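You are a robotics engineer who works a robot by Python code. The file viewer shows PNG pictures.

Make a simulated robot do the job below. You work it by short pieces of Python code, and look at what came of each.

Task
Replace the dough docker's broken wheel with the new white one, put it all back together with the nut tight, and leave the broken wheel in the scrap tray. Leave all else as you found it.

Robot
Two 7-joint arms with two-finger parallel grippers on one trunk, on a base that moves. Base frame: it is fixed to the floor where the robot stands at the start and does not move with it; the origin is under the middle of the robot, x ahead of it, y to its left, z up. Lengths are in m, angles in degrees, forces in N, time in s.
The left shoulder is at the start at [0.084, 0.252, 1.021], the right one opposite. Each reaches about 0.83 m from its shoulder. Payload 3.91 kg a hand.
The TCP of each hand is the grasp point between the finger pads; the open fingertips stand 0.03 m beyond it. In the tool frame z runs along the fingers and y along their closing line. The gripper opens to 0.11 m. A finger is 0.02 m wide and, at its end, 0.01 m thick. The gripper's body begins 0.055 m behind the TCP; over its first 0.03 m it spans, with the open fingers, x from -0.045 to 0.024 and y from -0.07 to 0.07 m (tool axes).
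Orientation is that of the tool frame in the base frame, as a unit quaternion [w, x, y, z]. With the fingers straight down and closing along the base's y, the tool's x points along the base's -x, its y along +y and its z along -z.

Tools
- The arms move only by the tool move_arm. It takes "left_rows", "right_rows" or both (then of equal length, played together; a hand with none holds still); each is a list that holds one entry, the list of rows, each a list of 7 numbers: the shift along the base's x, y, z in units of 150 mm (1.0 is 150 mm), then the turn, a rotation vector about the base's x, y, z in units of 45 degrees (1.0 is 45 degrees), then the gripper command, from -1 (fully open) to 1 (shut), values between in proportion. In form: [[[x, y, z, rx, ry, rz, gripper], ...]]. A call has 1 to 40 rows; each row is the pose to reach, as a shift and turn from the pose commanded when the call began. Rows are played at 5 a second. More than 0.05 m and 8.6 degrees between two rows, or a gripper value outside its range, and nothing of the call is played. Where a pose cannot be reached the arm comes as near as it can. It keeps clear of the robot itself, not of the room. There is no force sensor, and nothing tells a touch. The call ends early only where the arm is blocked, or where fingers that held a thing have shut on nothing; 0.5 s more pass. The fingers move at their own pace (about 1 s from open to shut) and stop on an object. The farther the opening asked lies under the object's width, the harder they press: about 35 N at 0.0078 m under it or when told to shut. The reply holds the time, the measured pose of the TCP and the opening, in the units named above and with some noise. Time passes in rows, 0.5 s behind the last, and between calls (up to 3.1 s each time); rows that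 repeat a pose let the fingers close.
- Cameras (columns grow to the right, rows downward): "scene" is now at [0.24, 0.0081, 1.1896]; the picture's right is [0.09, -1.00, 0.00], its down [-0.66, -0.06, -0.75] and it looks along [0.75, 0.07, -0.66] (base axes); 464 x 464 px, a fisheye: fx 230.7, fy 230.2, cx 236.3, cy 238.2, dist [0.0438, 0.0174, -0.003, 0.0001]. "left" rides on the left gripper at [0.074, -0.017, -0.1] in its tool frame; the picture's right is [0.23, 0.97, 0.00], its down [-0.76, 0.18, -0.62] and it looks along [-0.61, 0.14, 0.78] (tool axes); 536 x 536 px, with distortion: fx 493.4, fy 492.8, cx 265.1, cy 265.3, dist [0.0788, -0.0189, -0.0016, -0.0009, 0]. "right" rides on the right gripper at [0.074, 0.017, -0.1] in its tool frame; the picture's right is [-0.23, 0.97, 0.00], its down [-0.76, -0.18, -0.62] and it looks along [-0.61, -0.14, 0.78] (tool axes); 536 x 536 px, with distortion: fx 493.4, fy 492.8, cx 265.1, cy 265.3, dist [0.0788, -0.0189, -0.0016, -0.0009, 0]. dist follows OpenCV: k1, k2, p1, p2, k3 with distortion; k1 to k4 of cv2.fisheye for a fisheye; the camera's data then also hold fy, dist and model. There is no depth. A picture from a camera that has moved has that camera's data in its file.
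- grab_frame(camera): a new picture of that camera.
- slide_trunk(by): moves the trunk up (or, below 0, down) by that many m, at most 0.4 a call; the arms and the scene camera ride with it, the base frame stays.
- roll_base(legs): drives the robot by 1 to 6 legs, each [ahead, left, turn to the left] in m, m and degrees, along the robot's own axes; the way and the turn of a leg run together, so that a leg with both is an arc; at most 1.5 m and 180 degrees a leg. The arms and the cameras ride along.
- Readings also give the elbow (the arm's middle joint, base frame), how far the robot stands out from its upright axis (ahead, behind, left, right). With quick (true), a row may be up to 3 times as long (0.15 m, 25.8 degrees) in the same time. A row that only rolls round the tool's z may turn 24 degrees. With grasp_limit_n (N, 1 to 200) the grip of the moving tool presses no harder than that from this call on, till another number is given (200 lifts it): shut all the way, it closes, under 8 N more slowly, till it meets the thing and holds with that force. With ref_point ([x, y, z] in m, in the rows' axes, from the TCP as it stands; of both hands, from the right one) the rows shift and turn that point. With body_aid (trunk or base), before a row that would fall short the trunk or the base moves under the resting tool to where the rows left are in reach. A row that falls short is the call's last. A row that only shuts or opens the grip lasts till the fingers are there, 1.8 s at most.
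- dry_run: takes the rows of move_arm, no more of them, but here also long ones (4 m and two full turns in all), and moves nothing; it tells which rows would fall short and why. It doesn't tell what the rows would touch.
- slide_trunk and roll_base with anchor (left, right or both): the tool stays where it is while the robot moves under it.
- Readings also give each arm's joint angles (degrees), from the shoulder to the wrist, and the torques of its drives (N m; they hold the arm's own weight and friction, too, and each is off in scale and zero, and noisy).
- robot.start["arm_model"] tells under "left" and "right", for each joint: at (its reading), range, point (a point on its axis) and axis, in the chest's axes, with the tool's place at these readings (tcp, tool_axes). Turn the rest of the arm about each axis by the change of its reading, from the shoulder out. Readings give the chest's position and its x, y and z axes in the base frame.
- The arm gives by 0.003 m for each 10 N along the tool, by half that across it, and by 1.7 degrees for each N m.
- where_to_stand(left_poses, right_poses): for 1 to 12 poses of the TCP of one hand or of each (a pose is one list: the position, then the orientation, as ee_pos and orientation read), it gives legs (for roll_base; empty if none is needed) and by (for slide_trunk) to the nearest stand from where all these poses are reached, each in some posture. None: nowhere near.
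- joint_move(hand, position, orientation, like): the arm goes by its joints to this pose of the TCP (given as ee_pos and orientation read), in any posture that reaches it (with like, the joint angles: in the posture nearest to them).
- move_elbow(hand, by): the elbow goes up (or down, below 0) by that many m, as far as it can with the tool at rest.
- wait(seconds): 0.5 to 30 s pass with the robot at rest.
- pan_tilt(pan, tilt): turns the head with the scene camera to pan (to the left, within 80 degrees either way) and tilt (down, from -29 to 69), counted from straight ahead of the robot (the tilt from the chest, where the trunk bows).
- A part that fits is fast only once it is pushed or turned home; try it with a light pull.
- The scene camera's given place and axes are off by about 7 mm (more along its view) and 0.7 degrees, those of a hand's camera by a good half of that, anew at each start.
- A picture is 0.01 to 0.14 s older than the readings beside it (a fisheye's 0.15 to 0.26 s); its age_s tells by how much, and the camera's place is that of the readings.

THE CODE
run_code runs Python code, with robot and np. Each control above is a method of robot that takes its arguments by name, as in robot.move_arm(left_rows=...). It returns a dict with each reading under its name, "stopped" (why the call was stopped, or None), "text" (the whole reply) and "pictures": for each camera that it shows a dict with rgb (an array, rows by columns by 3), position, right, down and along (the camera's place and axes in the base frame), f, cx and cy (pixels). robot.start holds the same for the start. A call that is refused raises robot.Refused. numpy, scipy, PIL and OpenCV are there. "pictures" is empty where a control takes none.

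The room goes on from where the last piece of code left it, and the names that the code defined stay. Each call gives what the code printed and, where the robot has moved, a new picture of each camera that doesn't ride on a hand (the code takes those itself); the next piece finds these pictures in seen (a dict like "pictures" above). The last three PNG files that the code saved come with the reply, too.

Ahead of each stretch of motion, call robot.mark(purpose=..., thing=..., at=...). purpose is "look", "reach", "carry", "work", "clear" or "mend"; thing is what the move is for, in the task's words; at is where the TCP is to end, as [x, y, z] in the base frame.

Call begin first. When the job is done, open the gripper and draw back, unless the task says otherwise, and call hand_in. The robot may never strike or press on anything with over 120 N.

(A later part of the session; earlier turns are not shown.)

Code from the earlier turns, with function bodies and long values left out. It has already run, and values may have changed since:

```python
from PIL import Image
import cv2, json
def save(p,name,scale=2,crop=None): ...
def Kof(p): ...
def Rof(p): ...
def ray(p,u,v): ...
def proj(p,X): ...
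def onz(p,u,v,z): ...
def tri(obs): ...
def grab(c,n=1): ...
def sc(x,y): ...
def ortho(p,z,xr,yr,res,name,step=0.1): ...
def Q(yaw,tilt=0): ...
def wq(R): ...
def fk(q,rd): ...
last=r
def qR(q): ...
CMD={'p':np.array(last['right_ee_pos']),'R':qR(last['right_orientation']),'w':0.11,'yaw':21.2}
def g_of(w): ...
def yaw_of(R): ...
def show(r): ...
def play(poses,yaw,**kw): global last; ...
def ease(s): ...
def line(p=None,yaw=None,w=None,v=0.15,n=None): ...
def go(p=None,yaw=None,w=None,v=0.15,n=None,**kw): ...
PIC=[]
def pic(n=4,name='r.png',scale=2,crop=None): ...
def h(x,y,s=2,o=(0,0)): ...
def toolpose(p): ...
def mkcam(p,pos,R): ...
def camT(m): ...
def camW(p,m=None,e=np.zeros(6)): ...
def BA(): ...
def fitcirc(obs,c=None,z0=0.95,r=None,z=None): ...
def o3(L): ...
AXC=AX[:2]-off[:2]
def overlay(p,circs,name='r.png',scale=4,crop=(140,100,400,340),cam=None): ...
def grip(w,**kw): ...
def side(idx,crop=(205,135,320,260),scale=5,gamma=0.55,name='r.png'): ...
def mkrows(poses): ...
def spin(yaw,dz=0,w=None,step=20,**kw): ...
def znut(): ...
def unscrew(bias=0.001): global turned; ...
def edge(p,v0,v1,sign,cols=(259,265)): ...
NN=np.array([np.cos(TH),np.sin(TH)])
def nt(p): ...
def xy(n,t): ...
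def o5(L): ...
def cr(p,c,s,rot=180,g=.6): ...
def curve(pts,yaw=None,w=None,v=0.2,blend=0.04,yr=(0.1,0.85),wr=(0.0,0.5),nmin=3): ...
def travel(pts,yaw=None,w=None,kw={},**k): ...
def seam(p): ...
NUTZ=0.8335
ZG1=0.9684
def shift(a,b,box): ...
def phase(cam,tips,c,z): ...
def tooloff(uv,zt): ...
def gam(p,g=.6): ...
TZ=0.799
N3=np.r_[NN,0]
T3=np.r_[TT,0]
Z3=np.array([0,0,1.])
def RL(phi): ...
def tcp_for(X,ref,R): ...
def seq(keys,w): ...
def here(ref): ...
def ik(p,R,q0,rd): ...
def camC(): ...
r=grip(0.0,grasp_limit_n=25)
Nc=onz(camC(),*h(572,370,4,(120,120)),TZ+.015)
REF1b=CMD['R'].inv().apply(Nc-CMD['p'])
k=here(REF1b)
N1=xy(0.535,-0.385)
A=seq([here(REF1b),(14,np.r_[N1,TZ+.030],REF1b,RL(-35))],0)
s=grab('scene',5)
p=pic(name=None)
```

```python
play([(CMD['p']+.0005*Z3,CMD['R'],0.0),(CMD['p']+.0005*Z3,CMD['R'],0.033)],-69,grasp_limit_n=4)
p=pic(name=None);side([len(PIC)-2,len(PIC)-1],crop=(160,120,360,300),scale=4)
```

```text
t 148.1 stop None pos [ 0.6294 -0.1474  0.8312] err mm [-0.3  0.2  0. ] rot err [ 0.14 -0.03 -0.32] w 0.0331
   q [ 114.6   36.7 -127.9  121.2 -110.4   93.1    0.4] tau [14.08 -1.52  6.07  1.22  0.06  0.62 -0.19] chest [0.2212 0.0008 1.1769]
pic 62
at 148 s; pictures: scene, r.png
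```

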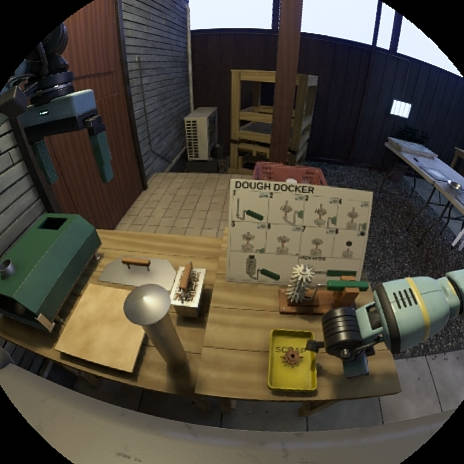

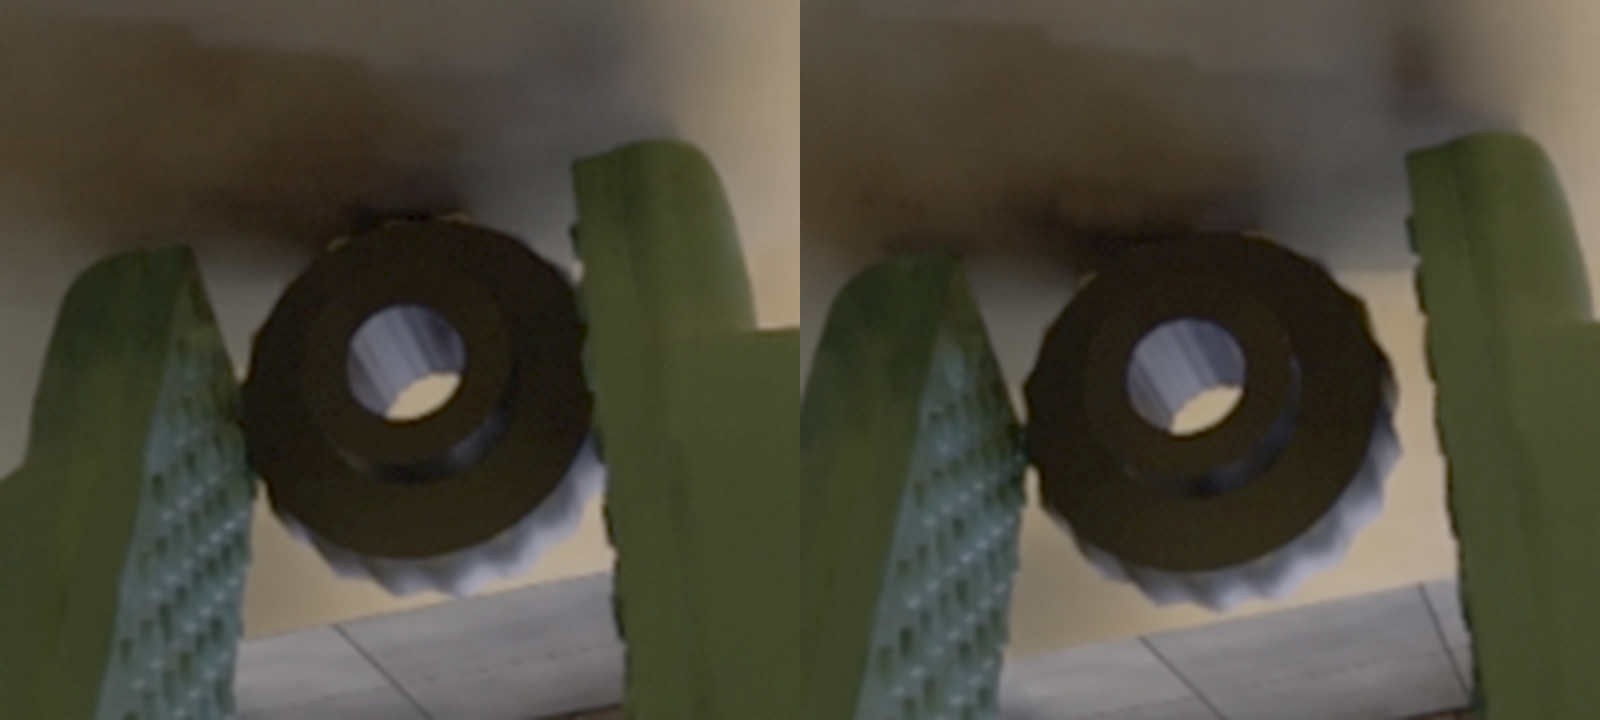

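```python
REF2=np.array([-0.001,0,0.0262])
k=here(REF1b);Xn=np.r_[N1-0.0015*NN,TZ+.0143]
robot.mark(purpose="mend",thing="nut of the dough docker",at=[*map(float,tcp_for(Xn,REF2,RL(55)))])
A=[(CMD['p'],CMD['R'],0.05)]+seq([k,(4,Xn+.004*Z3,REF2,RL(-15))],0.05)
play(A,-69,grasp_limit_n=20)
p=pic(name=None)
def overlay3(p,circs,cam,name='r.png',scale=4,crop=(120,110,400,350)):
    im=np.array(Image.fromarray(p['rgb']).crop(crop).resize(((crop[2]-crop[0])*scale,(crop[3]-crop[1])*scale),Image.LANCZOS))
    for c,rr,e1,e2 in circs:
        a=np.linspace(0,2*np.pi,36,endpoint=False)[:,None]
        for u,v in proj(cam,np.vstack([c+rr*(np.cos(a)*e1+np.sin(a)*e2),c])):
            cv2.circle(im,(int(round((u-crop[0]+.5)*scale-.5)),int(round((v-crop[1]+.5)*scale-.5))),1,(255,0,0),-1)
    Image.fromarray(im).save(name)
def nutc(X): return [(X+.0047*T3,.0143,N3,Z3),(X-.0047*T3,.0143,N3,Z3),(X+.010*T3,.0075,N3,Z3)]
overlay3(gam(p),nutc(Xn),camC())
```

```text
t 149.8 stop None pos [ 0.6335 -0.1595  0.8425] err mm [0.2 1.5 0.2] rot err [ 0.03 -0.38 -0.16] w 0.05
   q [ 116.    54.5 -122.7  127.1 -112.1   79.8  -12.3] tau [12.57 -1.17  6.94  1.26  0.04  0.21 -0.21] chest [0.2211 0.0009 1.1773]
pic 63
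at 150 s; pictures: scene, r.png
```

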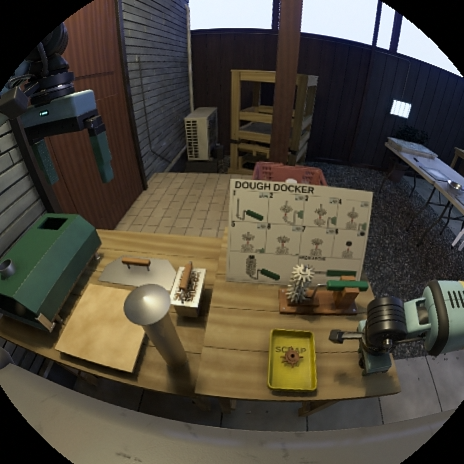

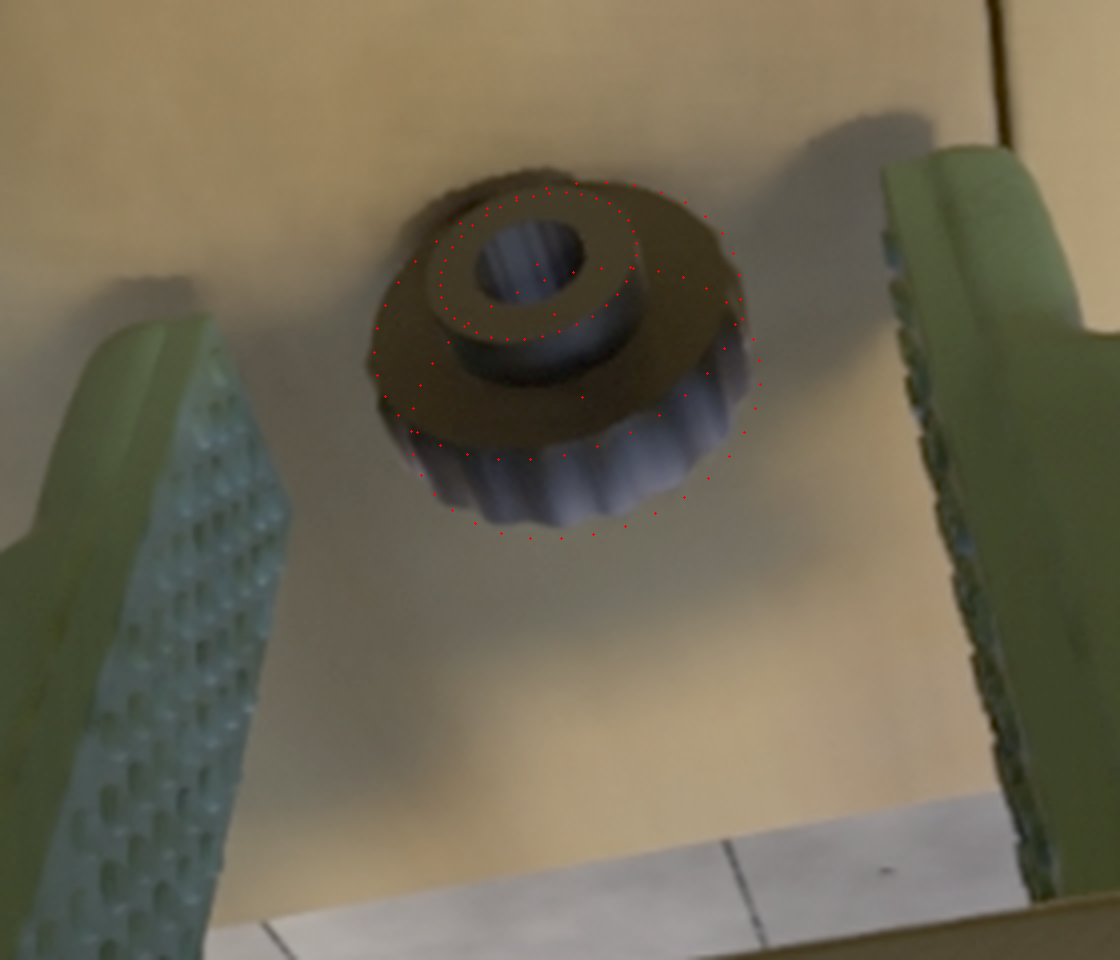

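```python
REF2=np.array([0.002,0,0.0258]);Xn=Xn-0.0006*N3+0.0003*T3
A=seq([here(REF2),(9,Xn+.003*Z3,REF2,RL(40)),(3,Xn,REF2,RL(55))],0.05)
k=here(REF2);vel=np.ones(13);vel[0]=vel[-1]=.4;sa=np.cumsum(vel)/vel.sum()
A=[(tcp_for(k[1]*(1-a)+Xn*a+Z3*.012*a*(1-a),REF2,RL(-15+70*a)),RL(-15+70*a),0.05) for a in sa]
print(robot.dry_run(right_rows=[mkrows(A)])['text'])
play(A,-69)
p=pic(name=None);overlay3(gam(p),nutc(Xn),camC())
```

```text
every row is in reach
t 152.9 stop None pos [ 0.6452 -0.188   0.8266] err mm [1.8 1.  0.1] rot err [ 0.2  -0.01 -0.07] w 0.05
   q [  93.2   78.7 -110.   101.5  -30.4   48.6 -112.5] tau [ 8.85  3.35  6.72  1.71  0.51  0.28 -0.13] chest [0.2211 0.0008 1.1773]
pic 64
at 153 s; pictures: scene, r.png
```

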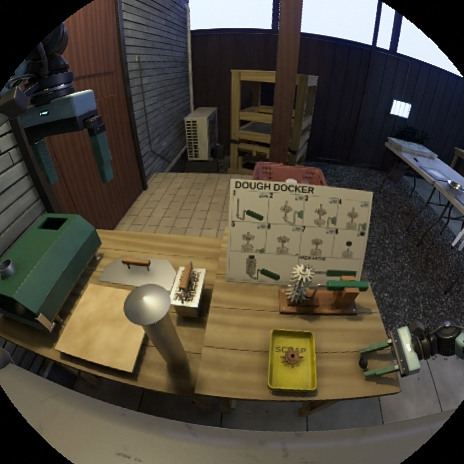

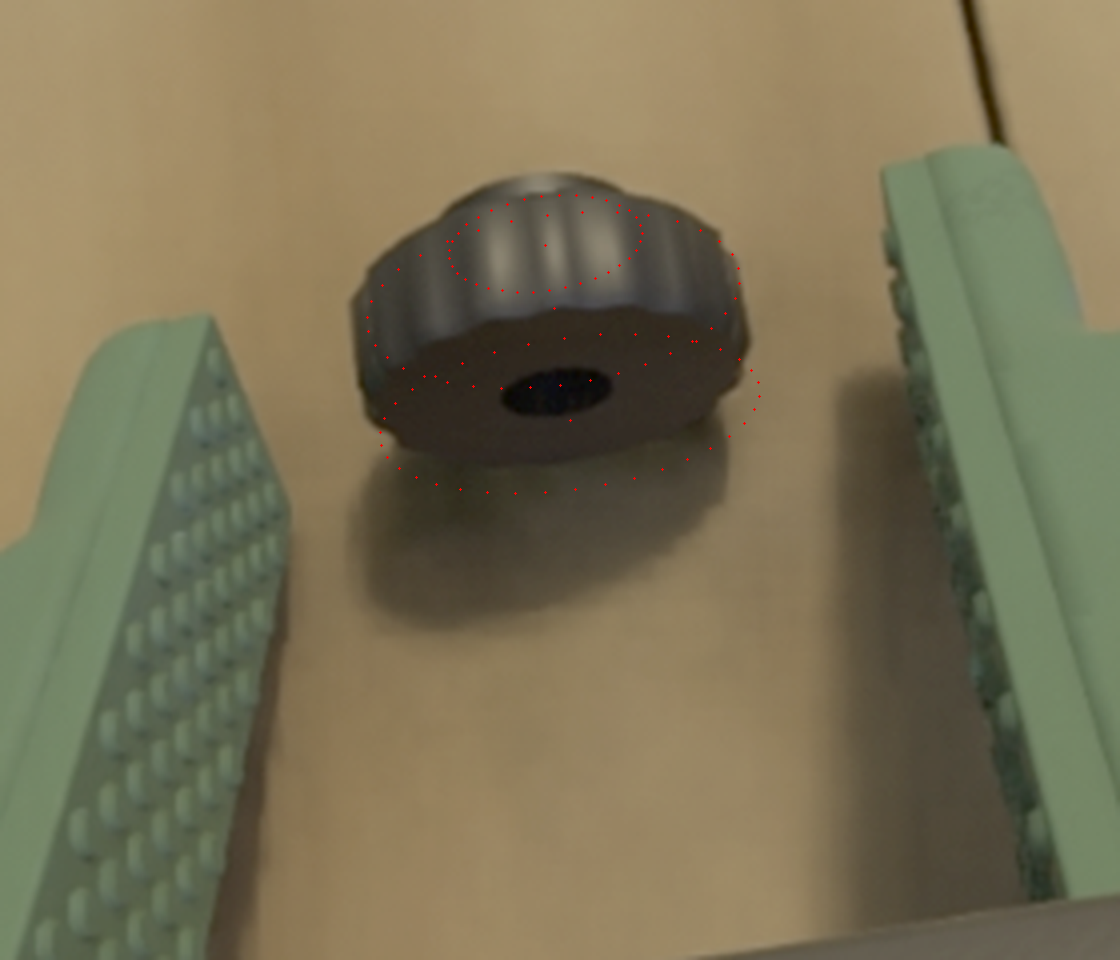

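```python
Xn=onz(camC(),*h(556,391,4,(120,110)),TZ+.0143)+.0047*T3;print(nt(Xn))
pp=tcp_for(Xn,REF2,RL(55))
play([((pp+CMD['p'])/2,RL(55),0.040),(pp,RL(55),0.036)],-69)
r=grip(0.0,grasp_limit_n=7)
p=pic(name=None);overlay3(gam(p),nutc(Xn),camC(),name='r0.png')
assert 0.025<r['right_gripper_width']<0.031
k=here(REF2)
play(seq([k,(3,k[1]+.015*Z3,REF2,RL(55))],0),-69,grasp_limit_n=25)
p=pic(name=None);overlay3(gam(p),nutc(here(REF2)[1]),camC())
```

```text
[ 0.5322 -0.3821]
t 153.6 stop None pos [ 0.6414 -0.1859  0.8264] err mm [-0.3  0.9 -0.1] rot err [ 0.28 -0.07 -0.12] w 0.0359
   q [  93.1   78.8 -110.   102.3  -30.7   48.  -112.2] tau [ 8.54  3.21  7.05  1.51  0.55  0.29 -0.16] chest [0.2211 0.0008 1.1773]
t 155.1 stop None pos [ 0.6414 -0.1858  0.8263] err mm [-0.3  1.  -0.2] rot err [ 0.28 -0.07 -0.12] w 0.0272
   q [  93.1   78.8 -110.   102.3  -30.7   47.9 -112.2] tau [ 8.62  3.41  7.09  1.35  0.59  0.37 -0.22] chest [0.2211 0.0008 1.1773]
pic 65
t 156.0 stop None pos [ 0.6422 -0.1866  0.8422] err mm [0.5 0.2 0.7] rot err [ 0.17 -0.06 -0.02] w 0.0268
   q [  94.5   80.3 -109.3  104.1  -32.3   48.8 -109.5] tau [ 8.45  3.13  7.3   1.52  0.7   0.38 -0.26] chest [0.2211 0.0008 1.1773]
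pic 66
at 156 s; pictures: scene, r0.png, r.png
```

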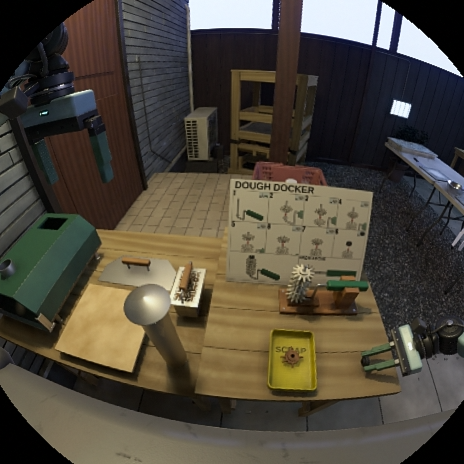

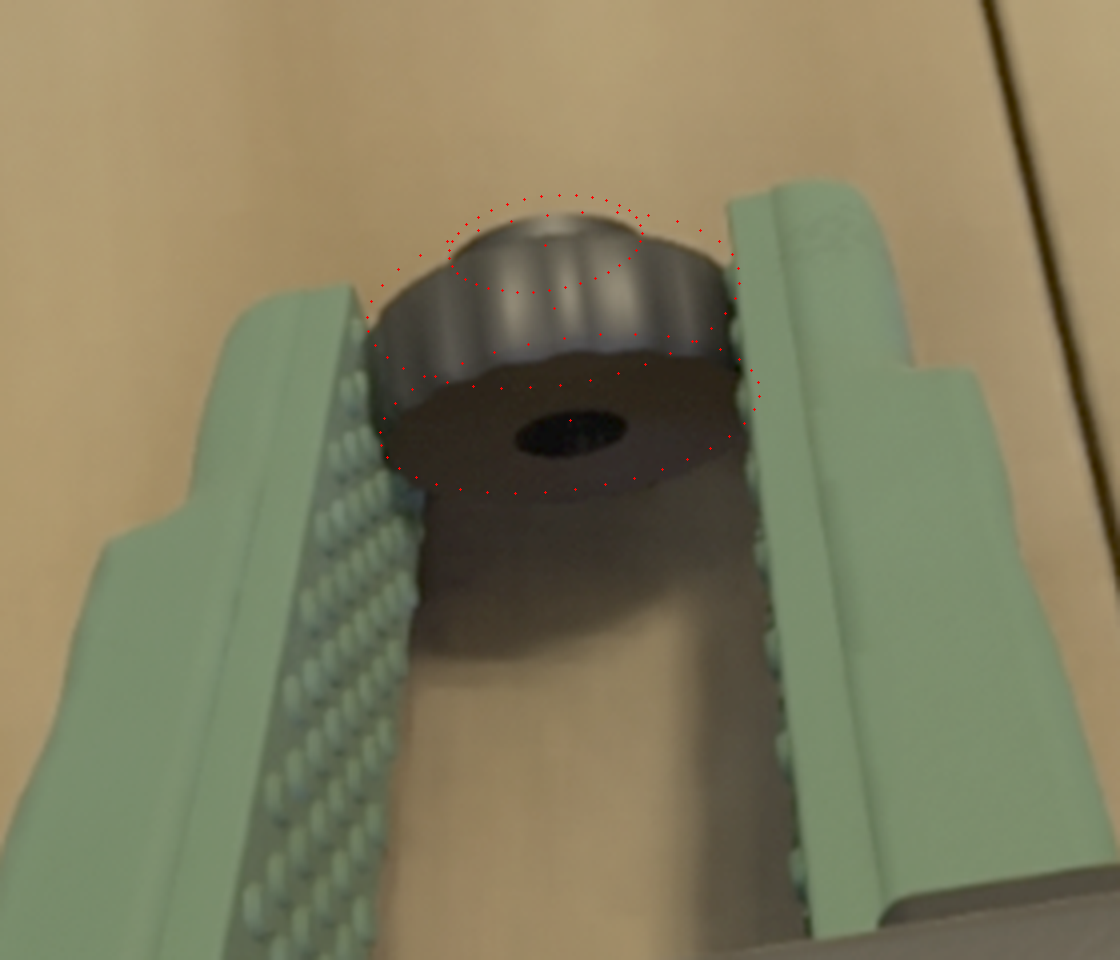

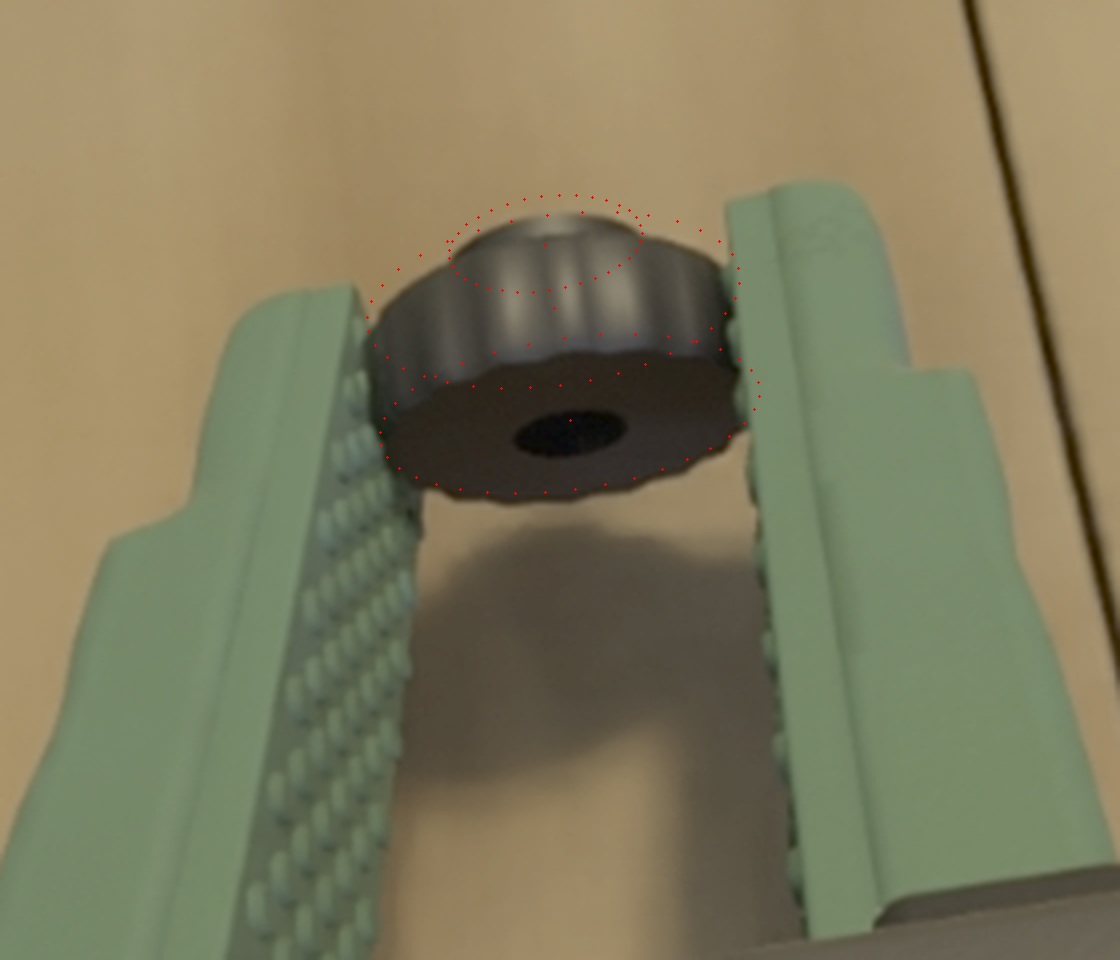

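```python
X2=np.r_[N1,TZ+.0092]
robot.mark(purpose="mend",thing="nut of the dough docker",at=[*map(float,tcp_for(X2,REF2,RL(-35)))])
A=seq([here(REF2),(13,X2+.018*Z3,REF2,RL(-35)),(3,X2+.004*Z3,REF2,RL(-35)),(2,X2,REF2,RL(-35))],0)
play(A,-69)
p=pic(name=None);save(gam(p),'r.png',4,(120,110,400,350))
```

```text
t 159.9 stop None pos [ 0.6332 -0.1544  0.83  ] err mm [ 0.5  1.  -0.5] rot err [ 0.15 -0.21 -0.33] w 0.0268
   q [ 112.1   39.8 -125.2  121.5 -112.9   95.3   -1.4] tau [14.03 -1.31  6.2   1.43 -0.06  0.57 -0.19] chest [0.2212 0.0008 1.1772]
pic 67
at 160 s; pictures: scene, r.png
```

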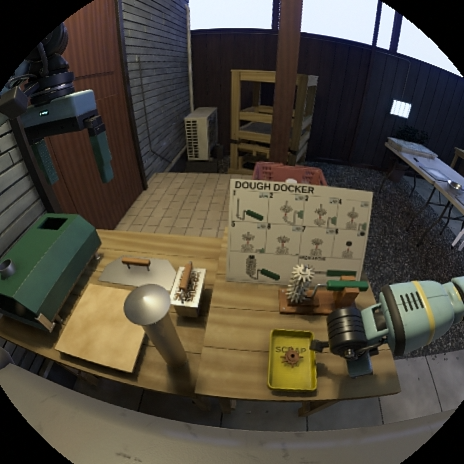

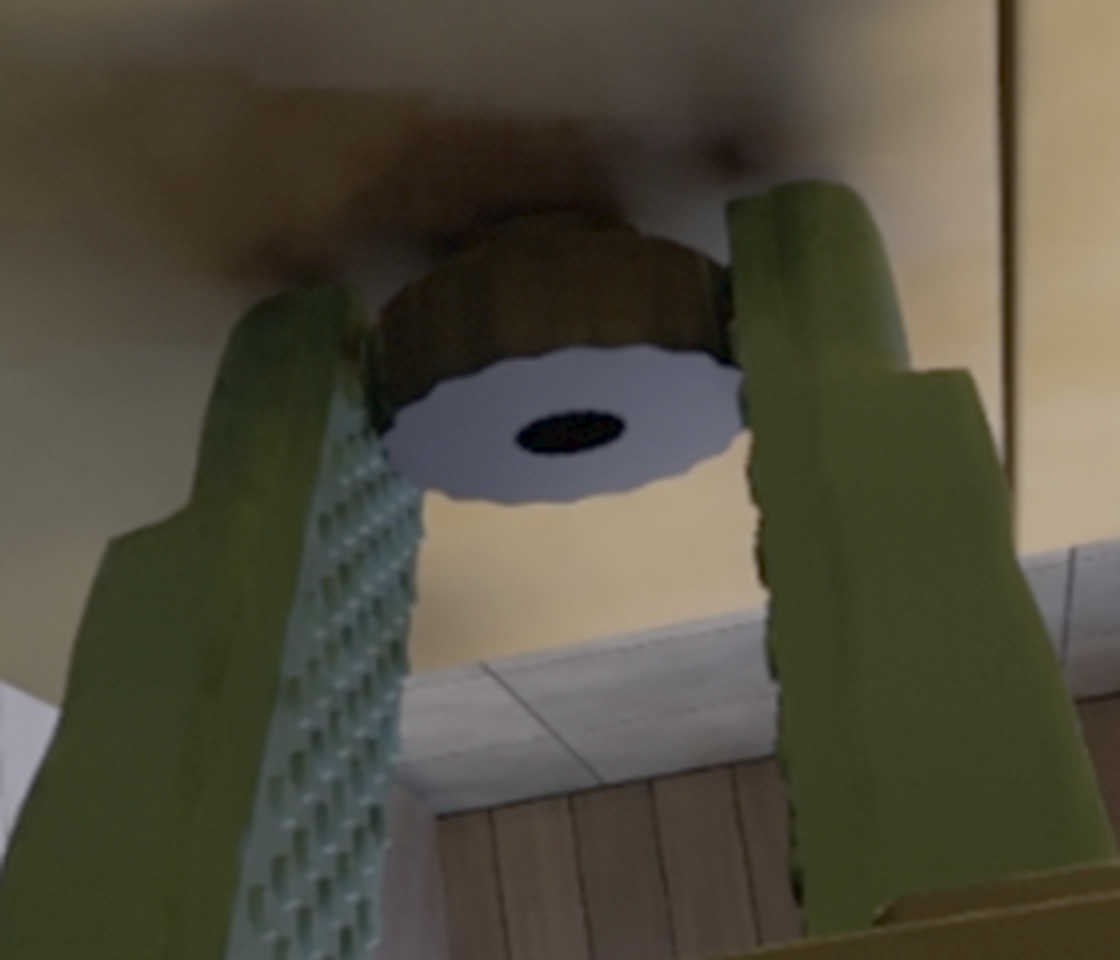

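```python
pp=CMD['p']-.0008*Z3
play([(pp,CMD['R'],0.0),(pp,CMD['R'],0.0),(pp,CMD['R'],0.05)],-69,grasp_limit_n=5)
p=pic(name=None);save(gam(p),'r0.png',3,(120,110,400,350))
REF3=np.array([0,0,.0255])
robot.mark(purpose="reach",thing="nut of the dough docker",at=[*map(float,N1),NUTZ])
k=here(REF3);X3=np.r_[N1,NUTZ-.0255];vel=np.ones(7);vel[0]=vel[-1]=.4;sa=np.cumsum(vel)/vel.sum()
A=[(tcp_for(k[1]*(1-a)+X3*a+Z3*.016*a*(1-a),REF3,RL(-35+35*a)),RL(-35+35*a),0.05) for a in sa]
play(A,-69,grasp_limit_n=30)
p=pic(name=None)
overlay(gam(p),[([0,0,.0208],.0145),([0,0,.0208],.0042)])
```

```text
t 161.0 stop None pos [ 0.6337 -0.1548  0.8302] err mm [1.  0.6 0.5] rot err [ 0.26 -0.38 -0.11] w 0.0501
   q [ 112.1   39.6 -125.1  121.4 -112.9   95.4   -1.4] tau [12.34 -1.09  5.25  2.37  0.56  0.3  -0.1 ] chest [0.2212 0.001  1.1772]
pic 68
t 162.6 stop None pos [ 0.6369 -0.1681  0.8328] err mm [-0.5 -0.4 -0.7] rot err [-0.13 -0.19 -0.06] w 0.0502
   q [ 114.    65.4 -120.1  125.8 -108.4   66.3  -25.4] tau [10.48 -1.89  7.27  1.62  0.03  0.   -0.21] chest [0.2212 0.0007 1.1768]
pic 69
at 163 s; pictures: scene, r0.png, r.png
```

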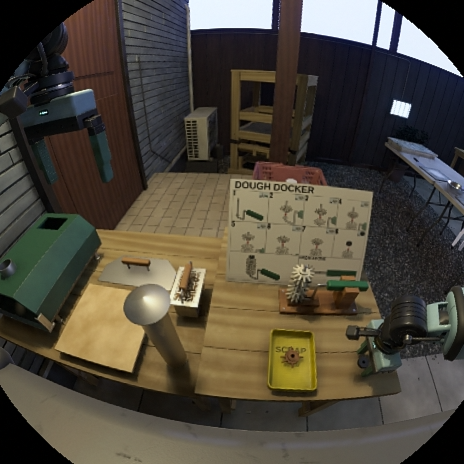

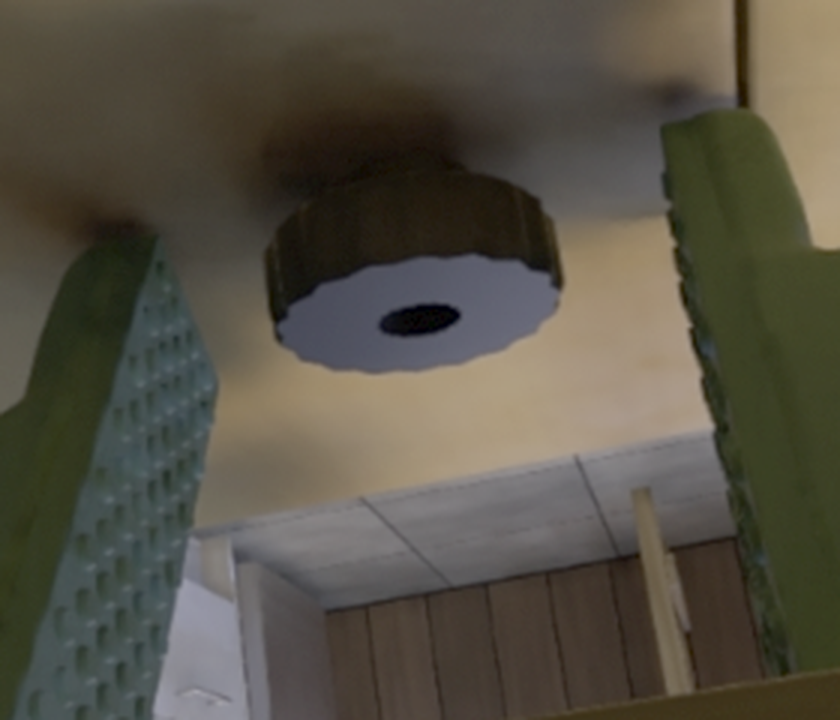

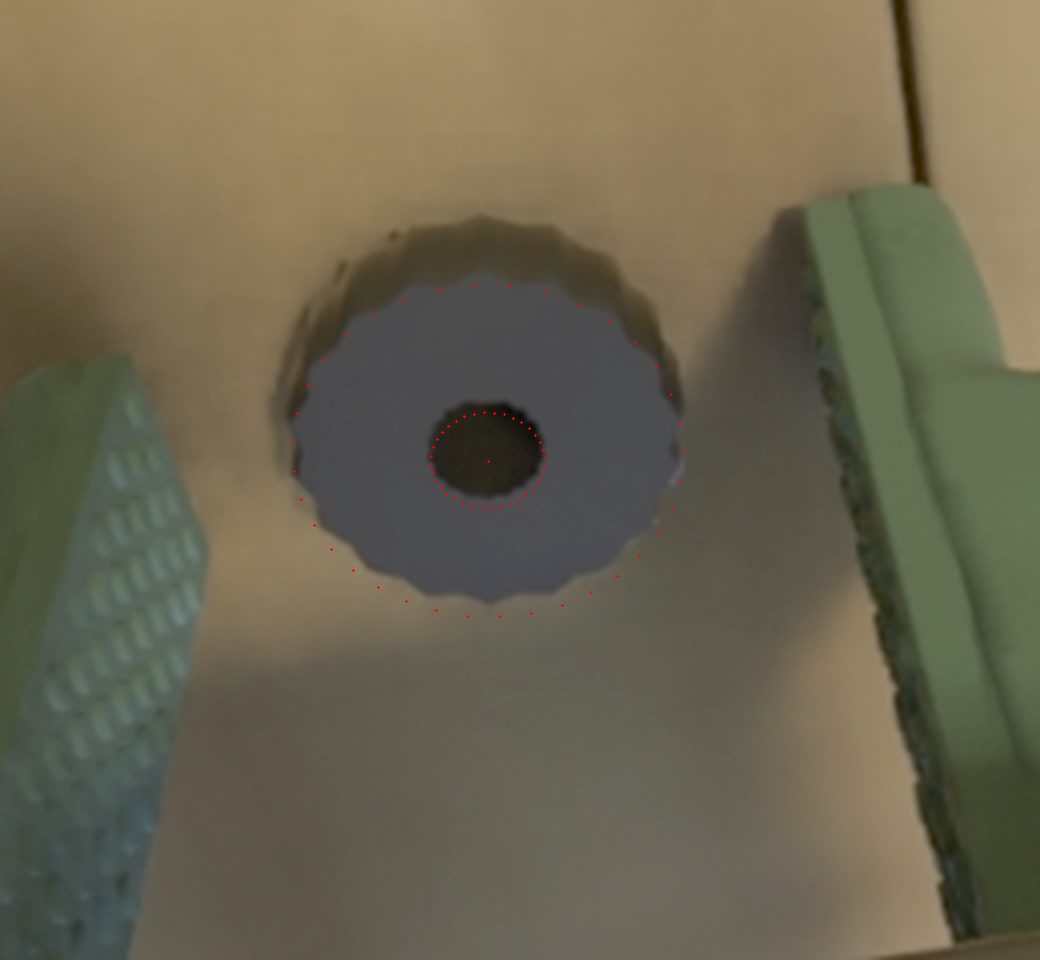

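```python
d=tooloff(h(487,450,4,(140,100)),.0212);print(d*1e3)
pp=CMD['p']+np.r_[d,0]
play([(pp,CMD['R'],0.036),(pp,CMD['R'],0.0)],-69,grasp_limit_n=30)
p=pic(name=None);overlay(gam(p),[([0,0,.0212],.0145),([0,0,.0212],.0042)],name='r0.png')
assert 0.025<last['right_gripper_width']<0.031
robot.mark(purpose="carry",thing="nut of the dough docker",at=[*map(float,AXC),0.984])
travel([[*pp[:2],0.93],[*xy(0.665,-0.27),1.03],[*AXC,1.03],[*AXC,1.004]],65,blend=0.03,v=0.16,yr=(.08,.88))
p=pic(name=None)
overlay(gam(p),[([0,0,.0212],.0145),([0,0,.0212],.0042),([0,0,.0267+1.004-ZG1],.005),([0,0,.0267+1.004-ZG1],.012)],crop=(140,60,400,300))
```

```text
[-0.1409  0.7075]
t 163.8 stop None pos [ 0.6384 -0.1672  0.8328] err mm [ 1.1 -0.2 -0.7] rot err [-0.13 -0.19 -0.06] w 0.027
   q [ 113.8   65.2 -120.1  125.8 -108.5   66.2  -25.2] tau [10.88 -1.49  7.15  1.59  0.02  0.02 -0.19] chest [0.2213 0.0009 1.1768]
pic 70
t 168.5 stop None pos [0.747  0.0619 1.004 ] err mm [-0.2  1.8  0. ] rot err [-0.04 -0.16 -0.16] w 0.027
   q [ 124.    26.8 -102.3   86.2  -80.    83.5 -165.8] tau [19.36 -1.52  8.38 -1.05 -0.04  0.01 -0.16] chest [0.2215 0.0013 1.1799]
pic 71
at 168 s; pictures: scene, r0.png, r.png
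```

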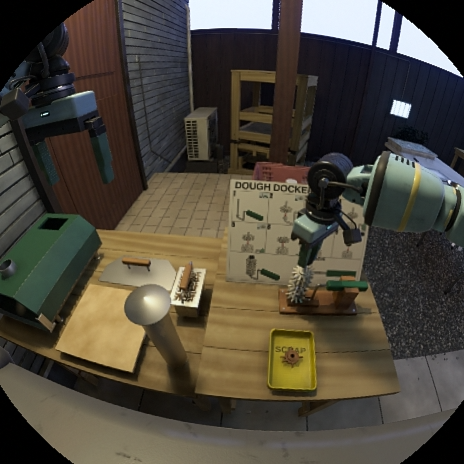

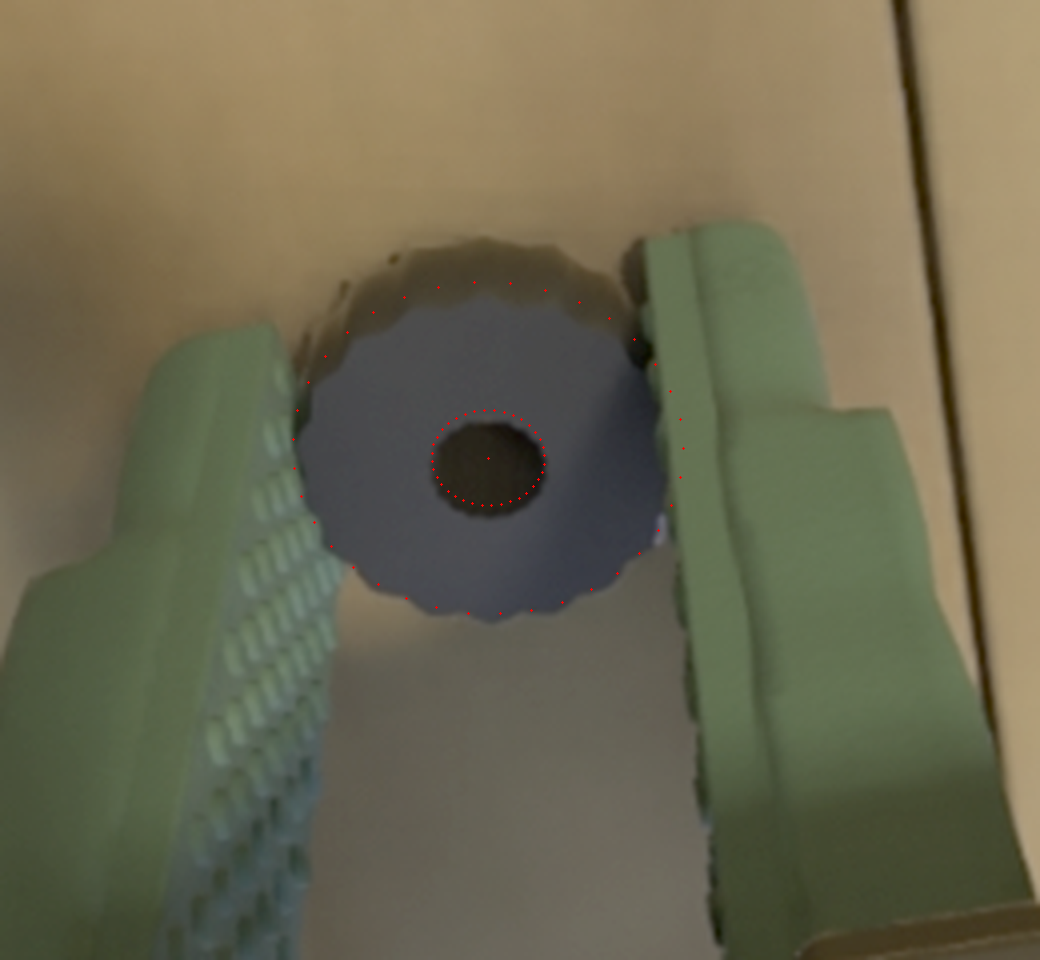

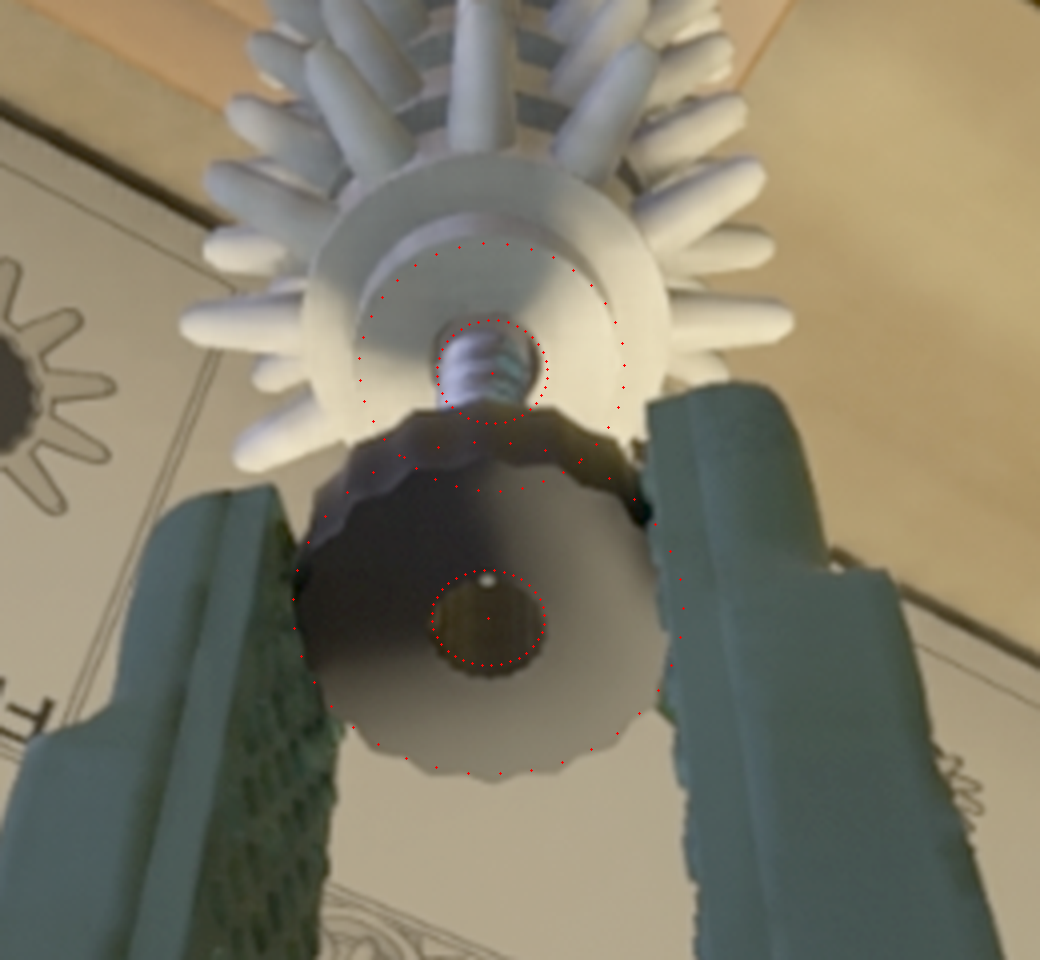

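```python
dn=tooloff(h(489,629,4,(140,60)),.0206);da=tooloff(h(485,367,4,(140,60)),.0267+1.004-ZG1);print(dn*1e3,da*1e3)
tg=AXC+0.8*(da-dn)
go([*tg,0.997],n=3)
p=pic(name=None)
on=CMD['R'].inv().apply(np.r_[dn,0])
overlay(gam(p),[(on+[0,0,.0206],.0042),(on+[0,0,.0267+.997-ZG1],.005),(on+[0,0,.0267+.997-ZG1],.012),(on+[0,0,.0325+.997-ZG1],.017)],crop=(180,80,350,260),scale=6)
```

```text
[0.2721 0.5033] [ 0.1461 -0.8018]
t 169.6 stop None pos [0.7464 0.0601 0.9954] err mm [-0.7  1.1 -1.6] rot err [-0.04 -0.16 -0.16] w 0.027
   q [ 123.3   27.  -102.6   86.5  -80.6   82.8 -165.6] tau [19.21 -1.86  8.8  -1.44  0.04  0.03 -0.2 ] chest [0.2214 0.0013 1.1799]
pic 72
at 170 s; pictures: scene, r.png
```

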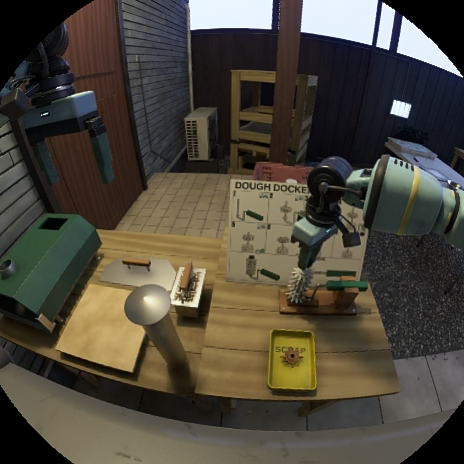

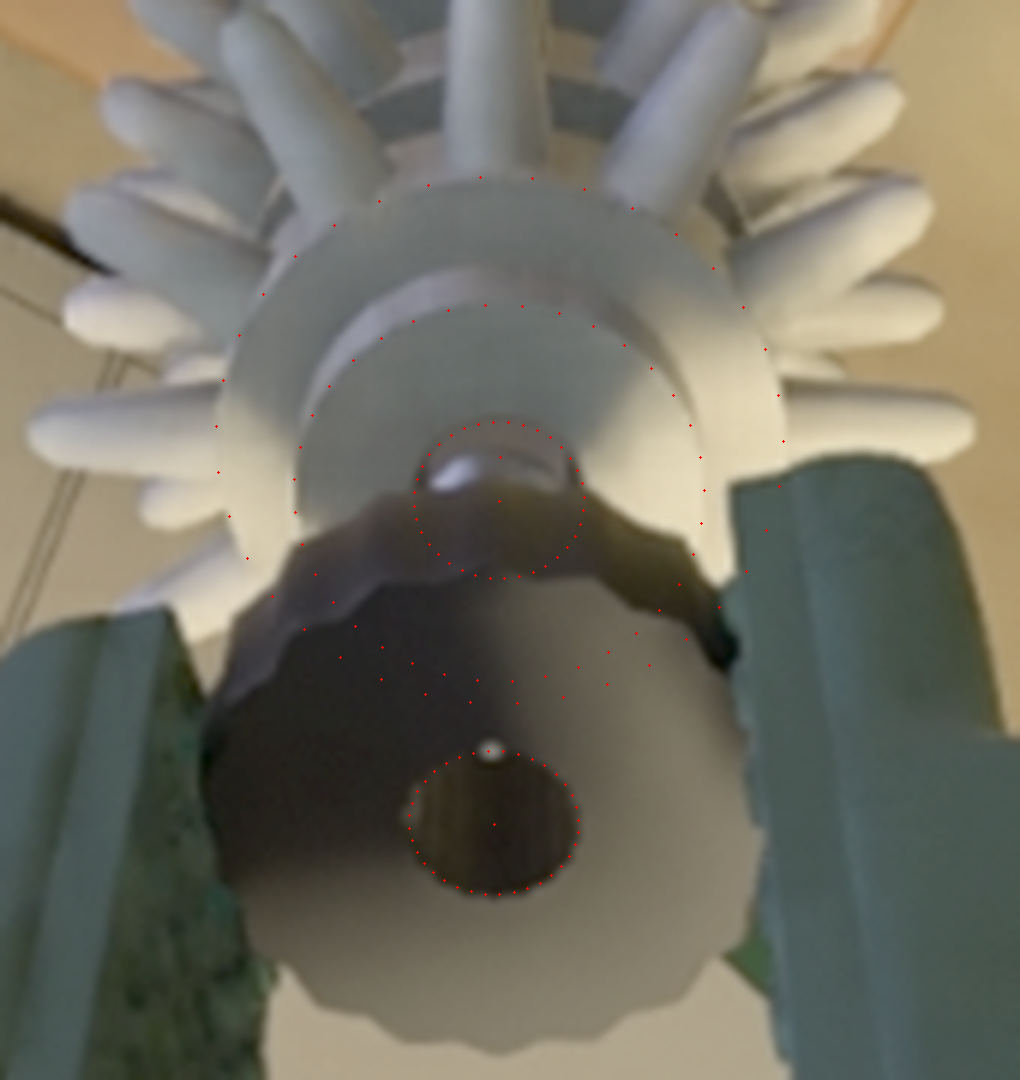

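```python
go([*tg,0.9822],v=0.02)
p=pic(name='r0.png')
side([13,15,len(PIC)-1],scale=5,crop=(205,125,320,260))
```

```text
t 170.9 stop None pos [0.7464 0.0591 0.9822] err mm [-0.7  0.1  0. ] rot err [ 0.06 -0.1  -0.16] w 0.027
   q [ 122.    27.1 -103.    86.7  -81.6   81.6 -165.5] tau [18.5  -2.28  8.65 -1.21 -0.02  0.02 -0.19] chest [0.2214 0.0011 1.1799]
pic 73
at 171 s; pictures: scene, r0.png, r.png
```

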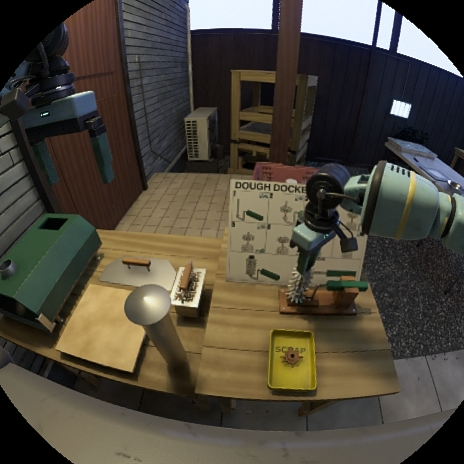

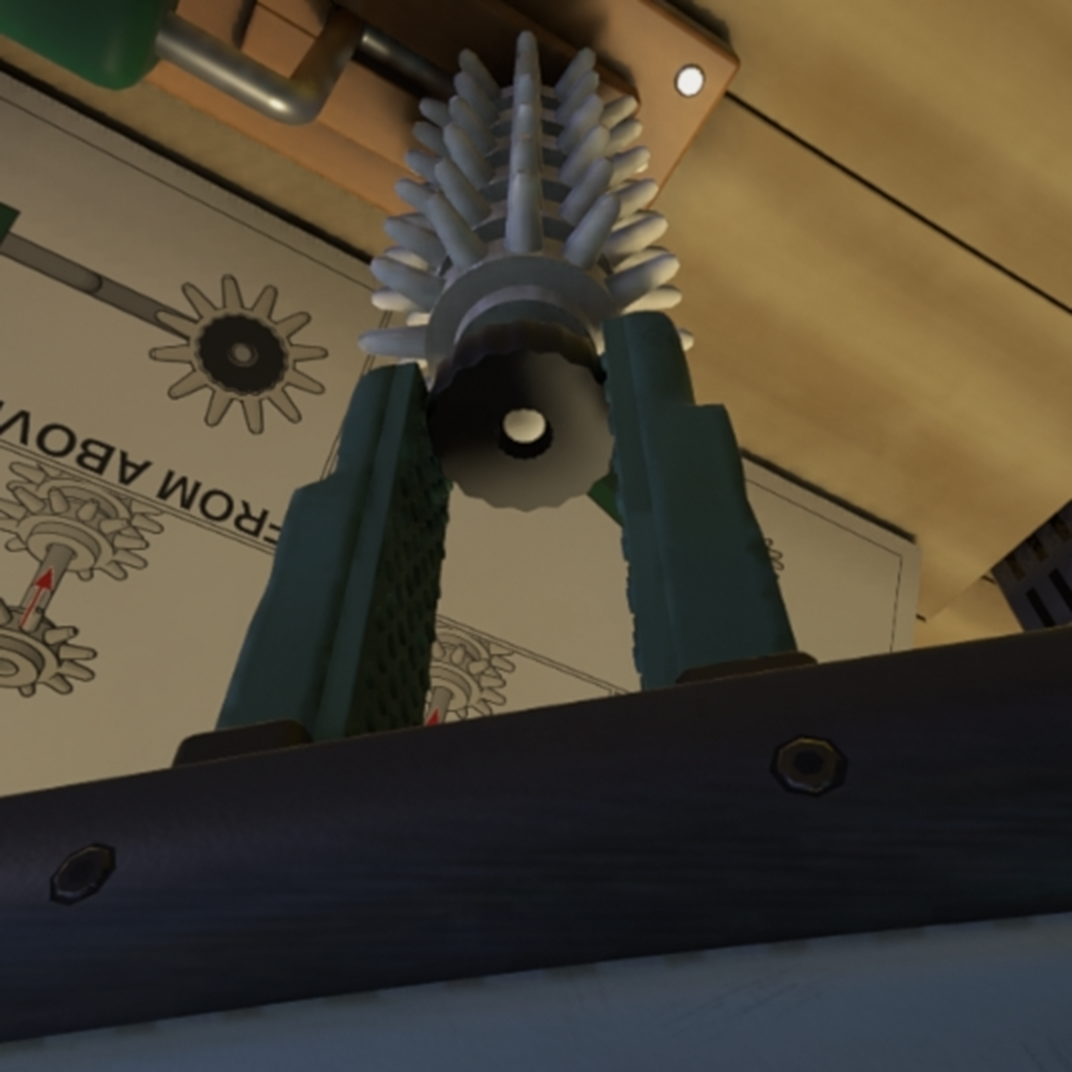

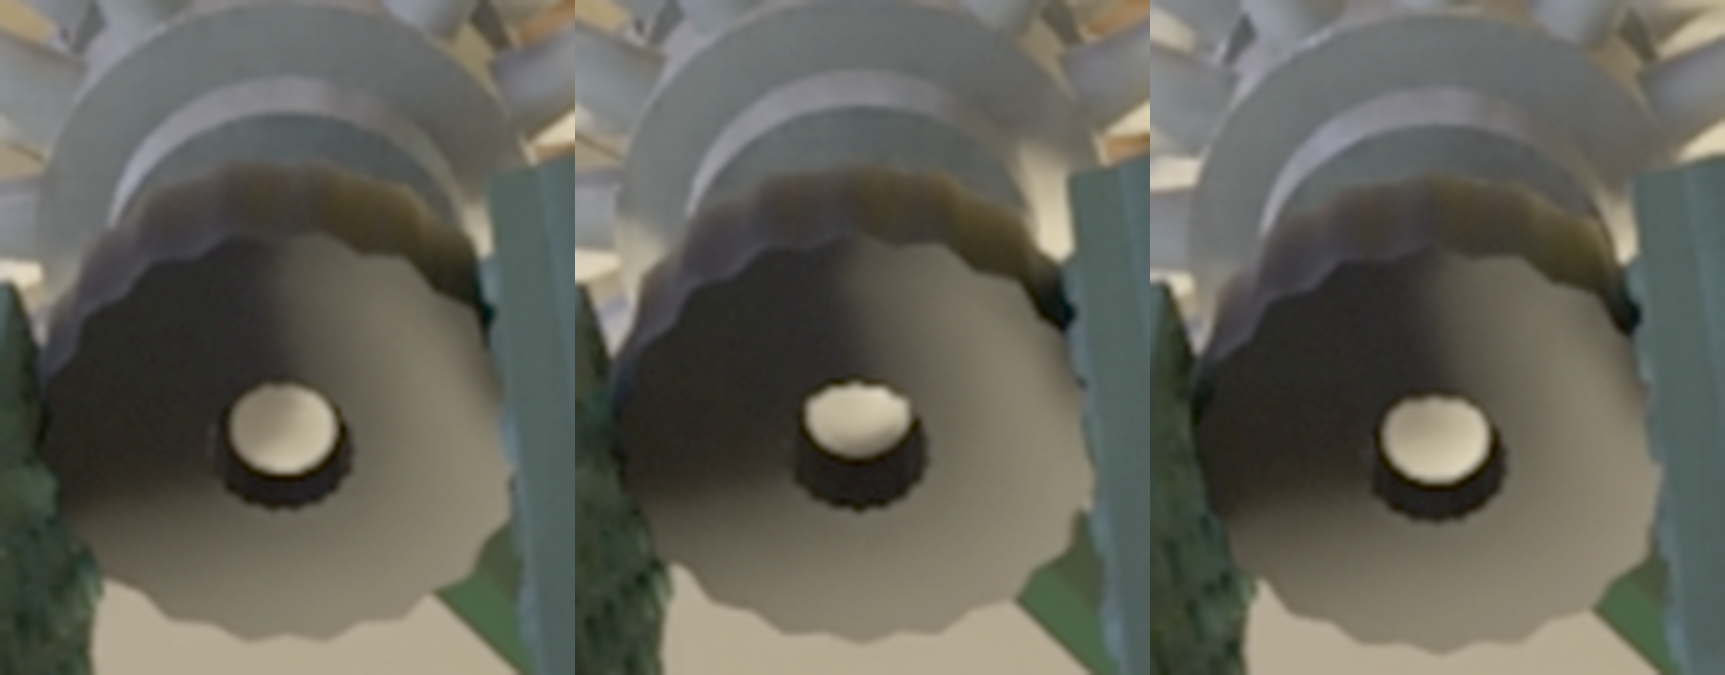

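```python
def screw(yaw,z,off=np.zeros(3),n=16,c=None,**kw):
    c0=CMD['p']+CMD['R'].apply(off);c1=np.r_[c0[:2] if c is None else c,z]
    vel=np.ones(n);vel[0]=vel[-1]=.5;sa=np.cumsum(vel)/vel.sum()
    A=[]
    for a in sa:
        R=Q(CMD['yaw']+(yaw-CMD['yaw'])*a);A.append((c0+(c1-c0)*a-R.apply(off),R,0.0))
    return play(A,yaw,**kw)
def rise(p):
    a=edge(p,210,229,-1);b=edge(p,int(a)+1,233,1);hh=edge(p,143,157,-1)
    print('axle edge %.2f bore edge %.2f diff %.2f hub %.2f diff %.2f'%(a,b,b-a,hh,b-hh))
rise(PIC[-1])
robot.mark(purpose="work",thing="nut of the dough docker",at=[*map(float,AXC),0.9805])
screw(-265,0.9803,on,n=20,c=AXC)
p=pic(name=None);rise(p)
side([12,len(PIC)-2,len(PIC)-1],scale=5,crop=(205,125,320,260))
```

```text
axle edge 220.46 bore edge 229.03 diff 8.57 hub 149.40 diff 79.63
t 175.3 stop None pos [0.7473 0.0589 0.9805] err mm [ 0.1 -0.6  0.2] rot err [ 0.07  0.25 -0.54] w 0.027
   q [ 138.4   19.7 -128.4   86.2  -61.6   65.   158.5] tau [17.46 -1.63  6.12 -3.33 -0.15 -0.04 -0.05] chest [0.2211 0.0002 1.1783]
pic 74
axle edge 222.45 bore edge 228.99 diff 6.54 hub 151.10 diff 77.89
at 175 s; pictures: scene, r.png
```

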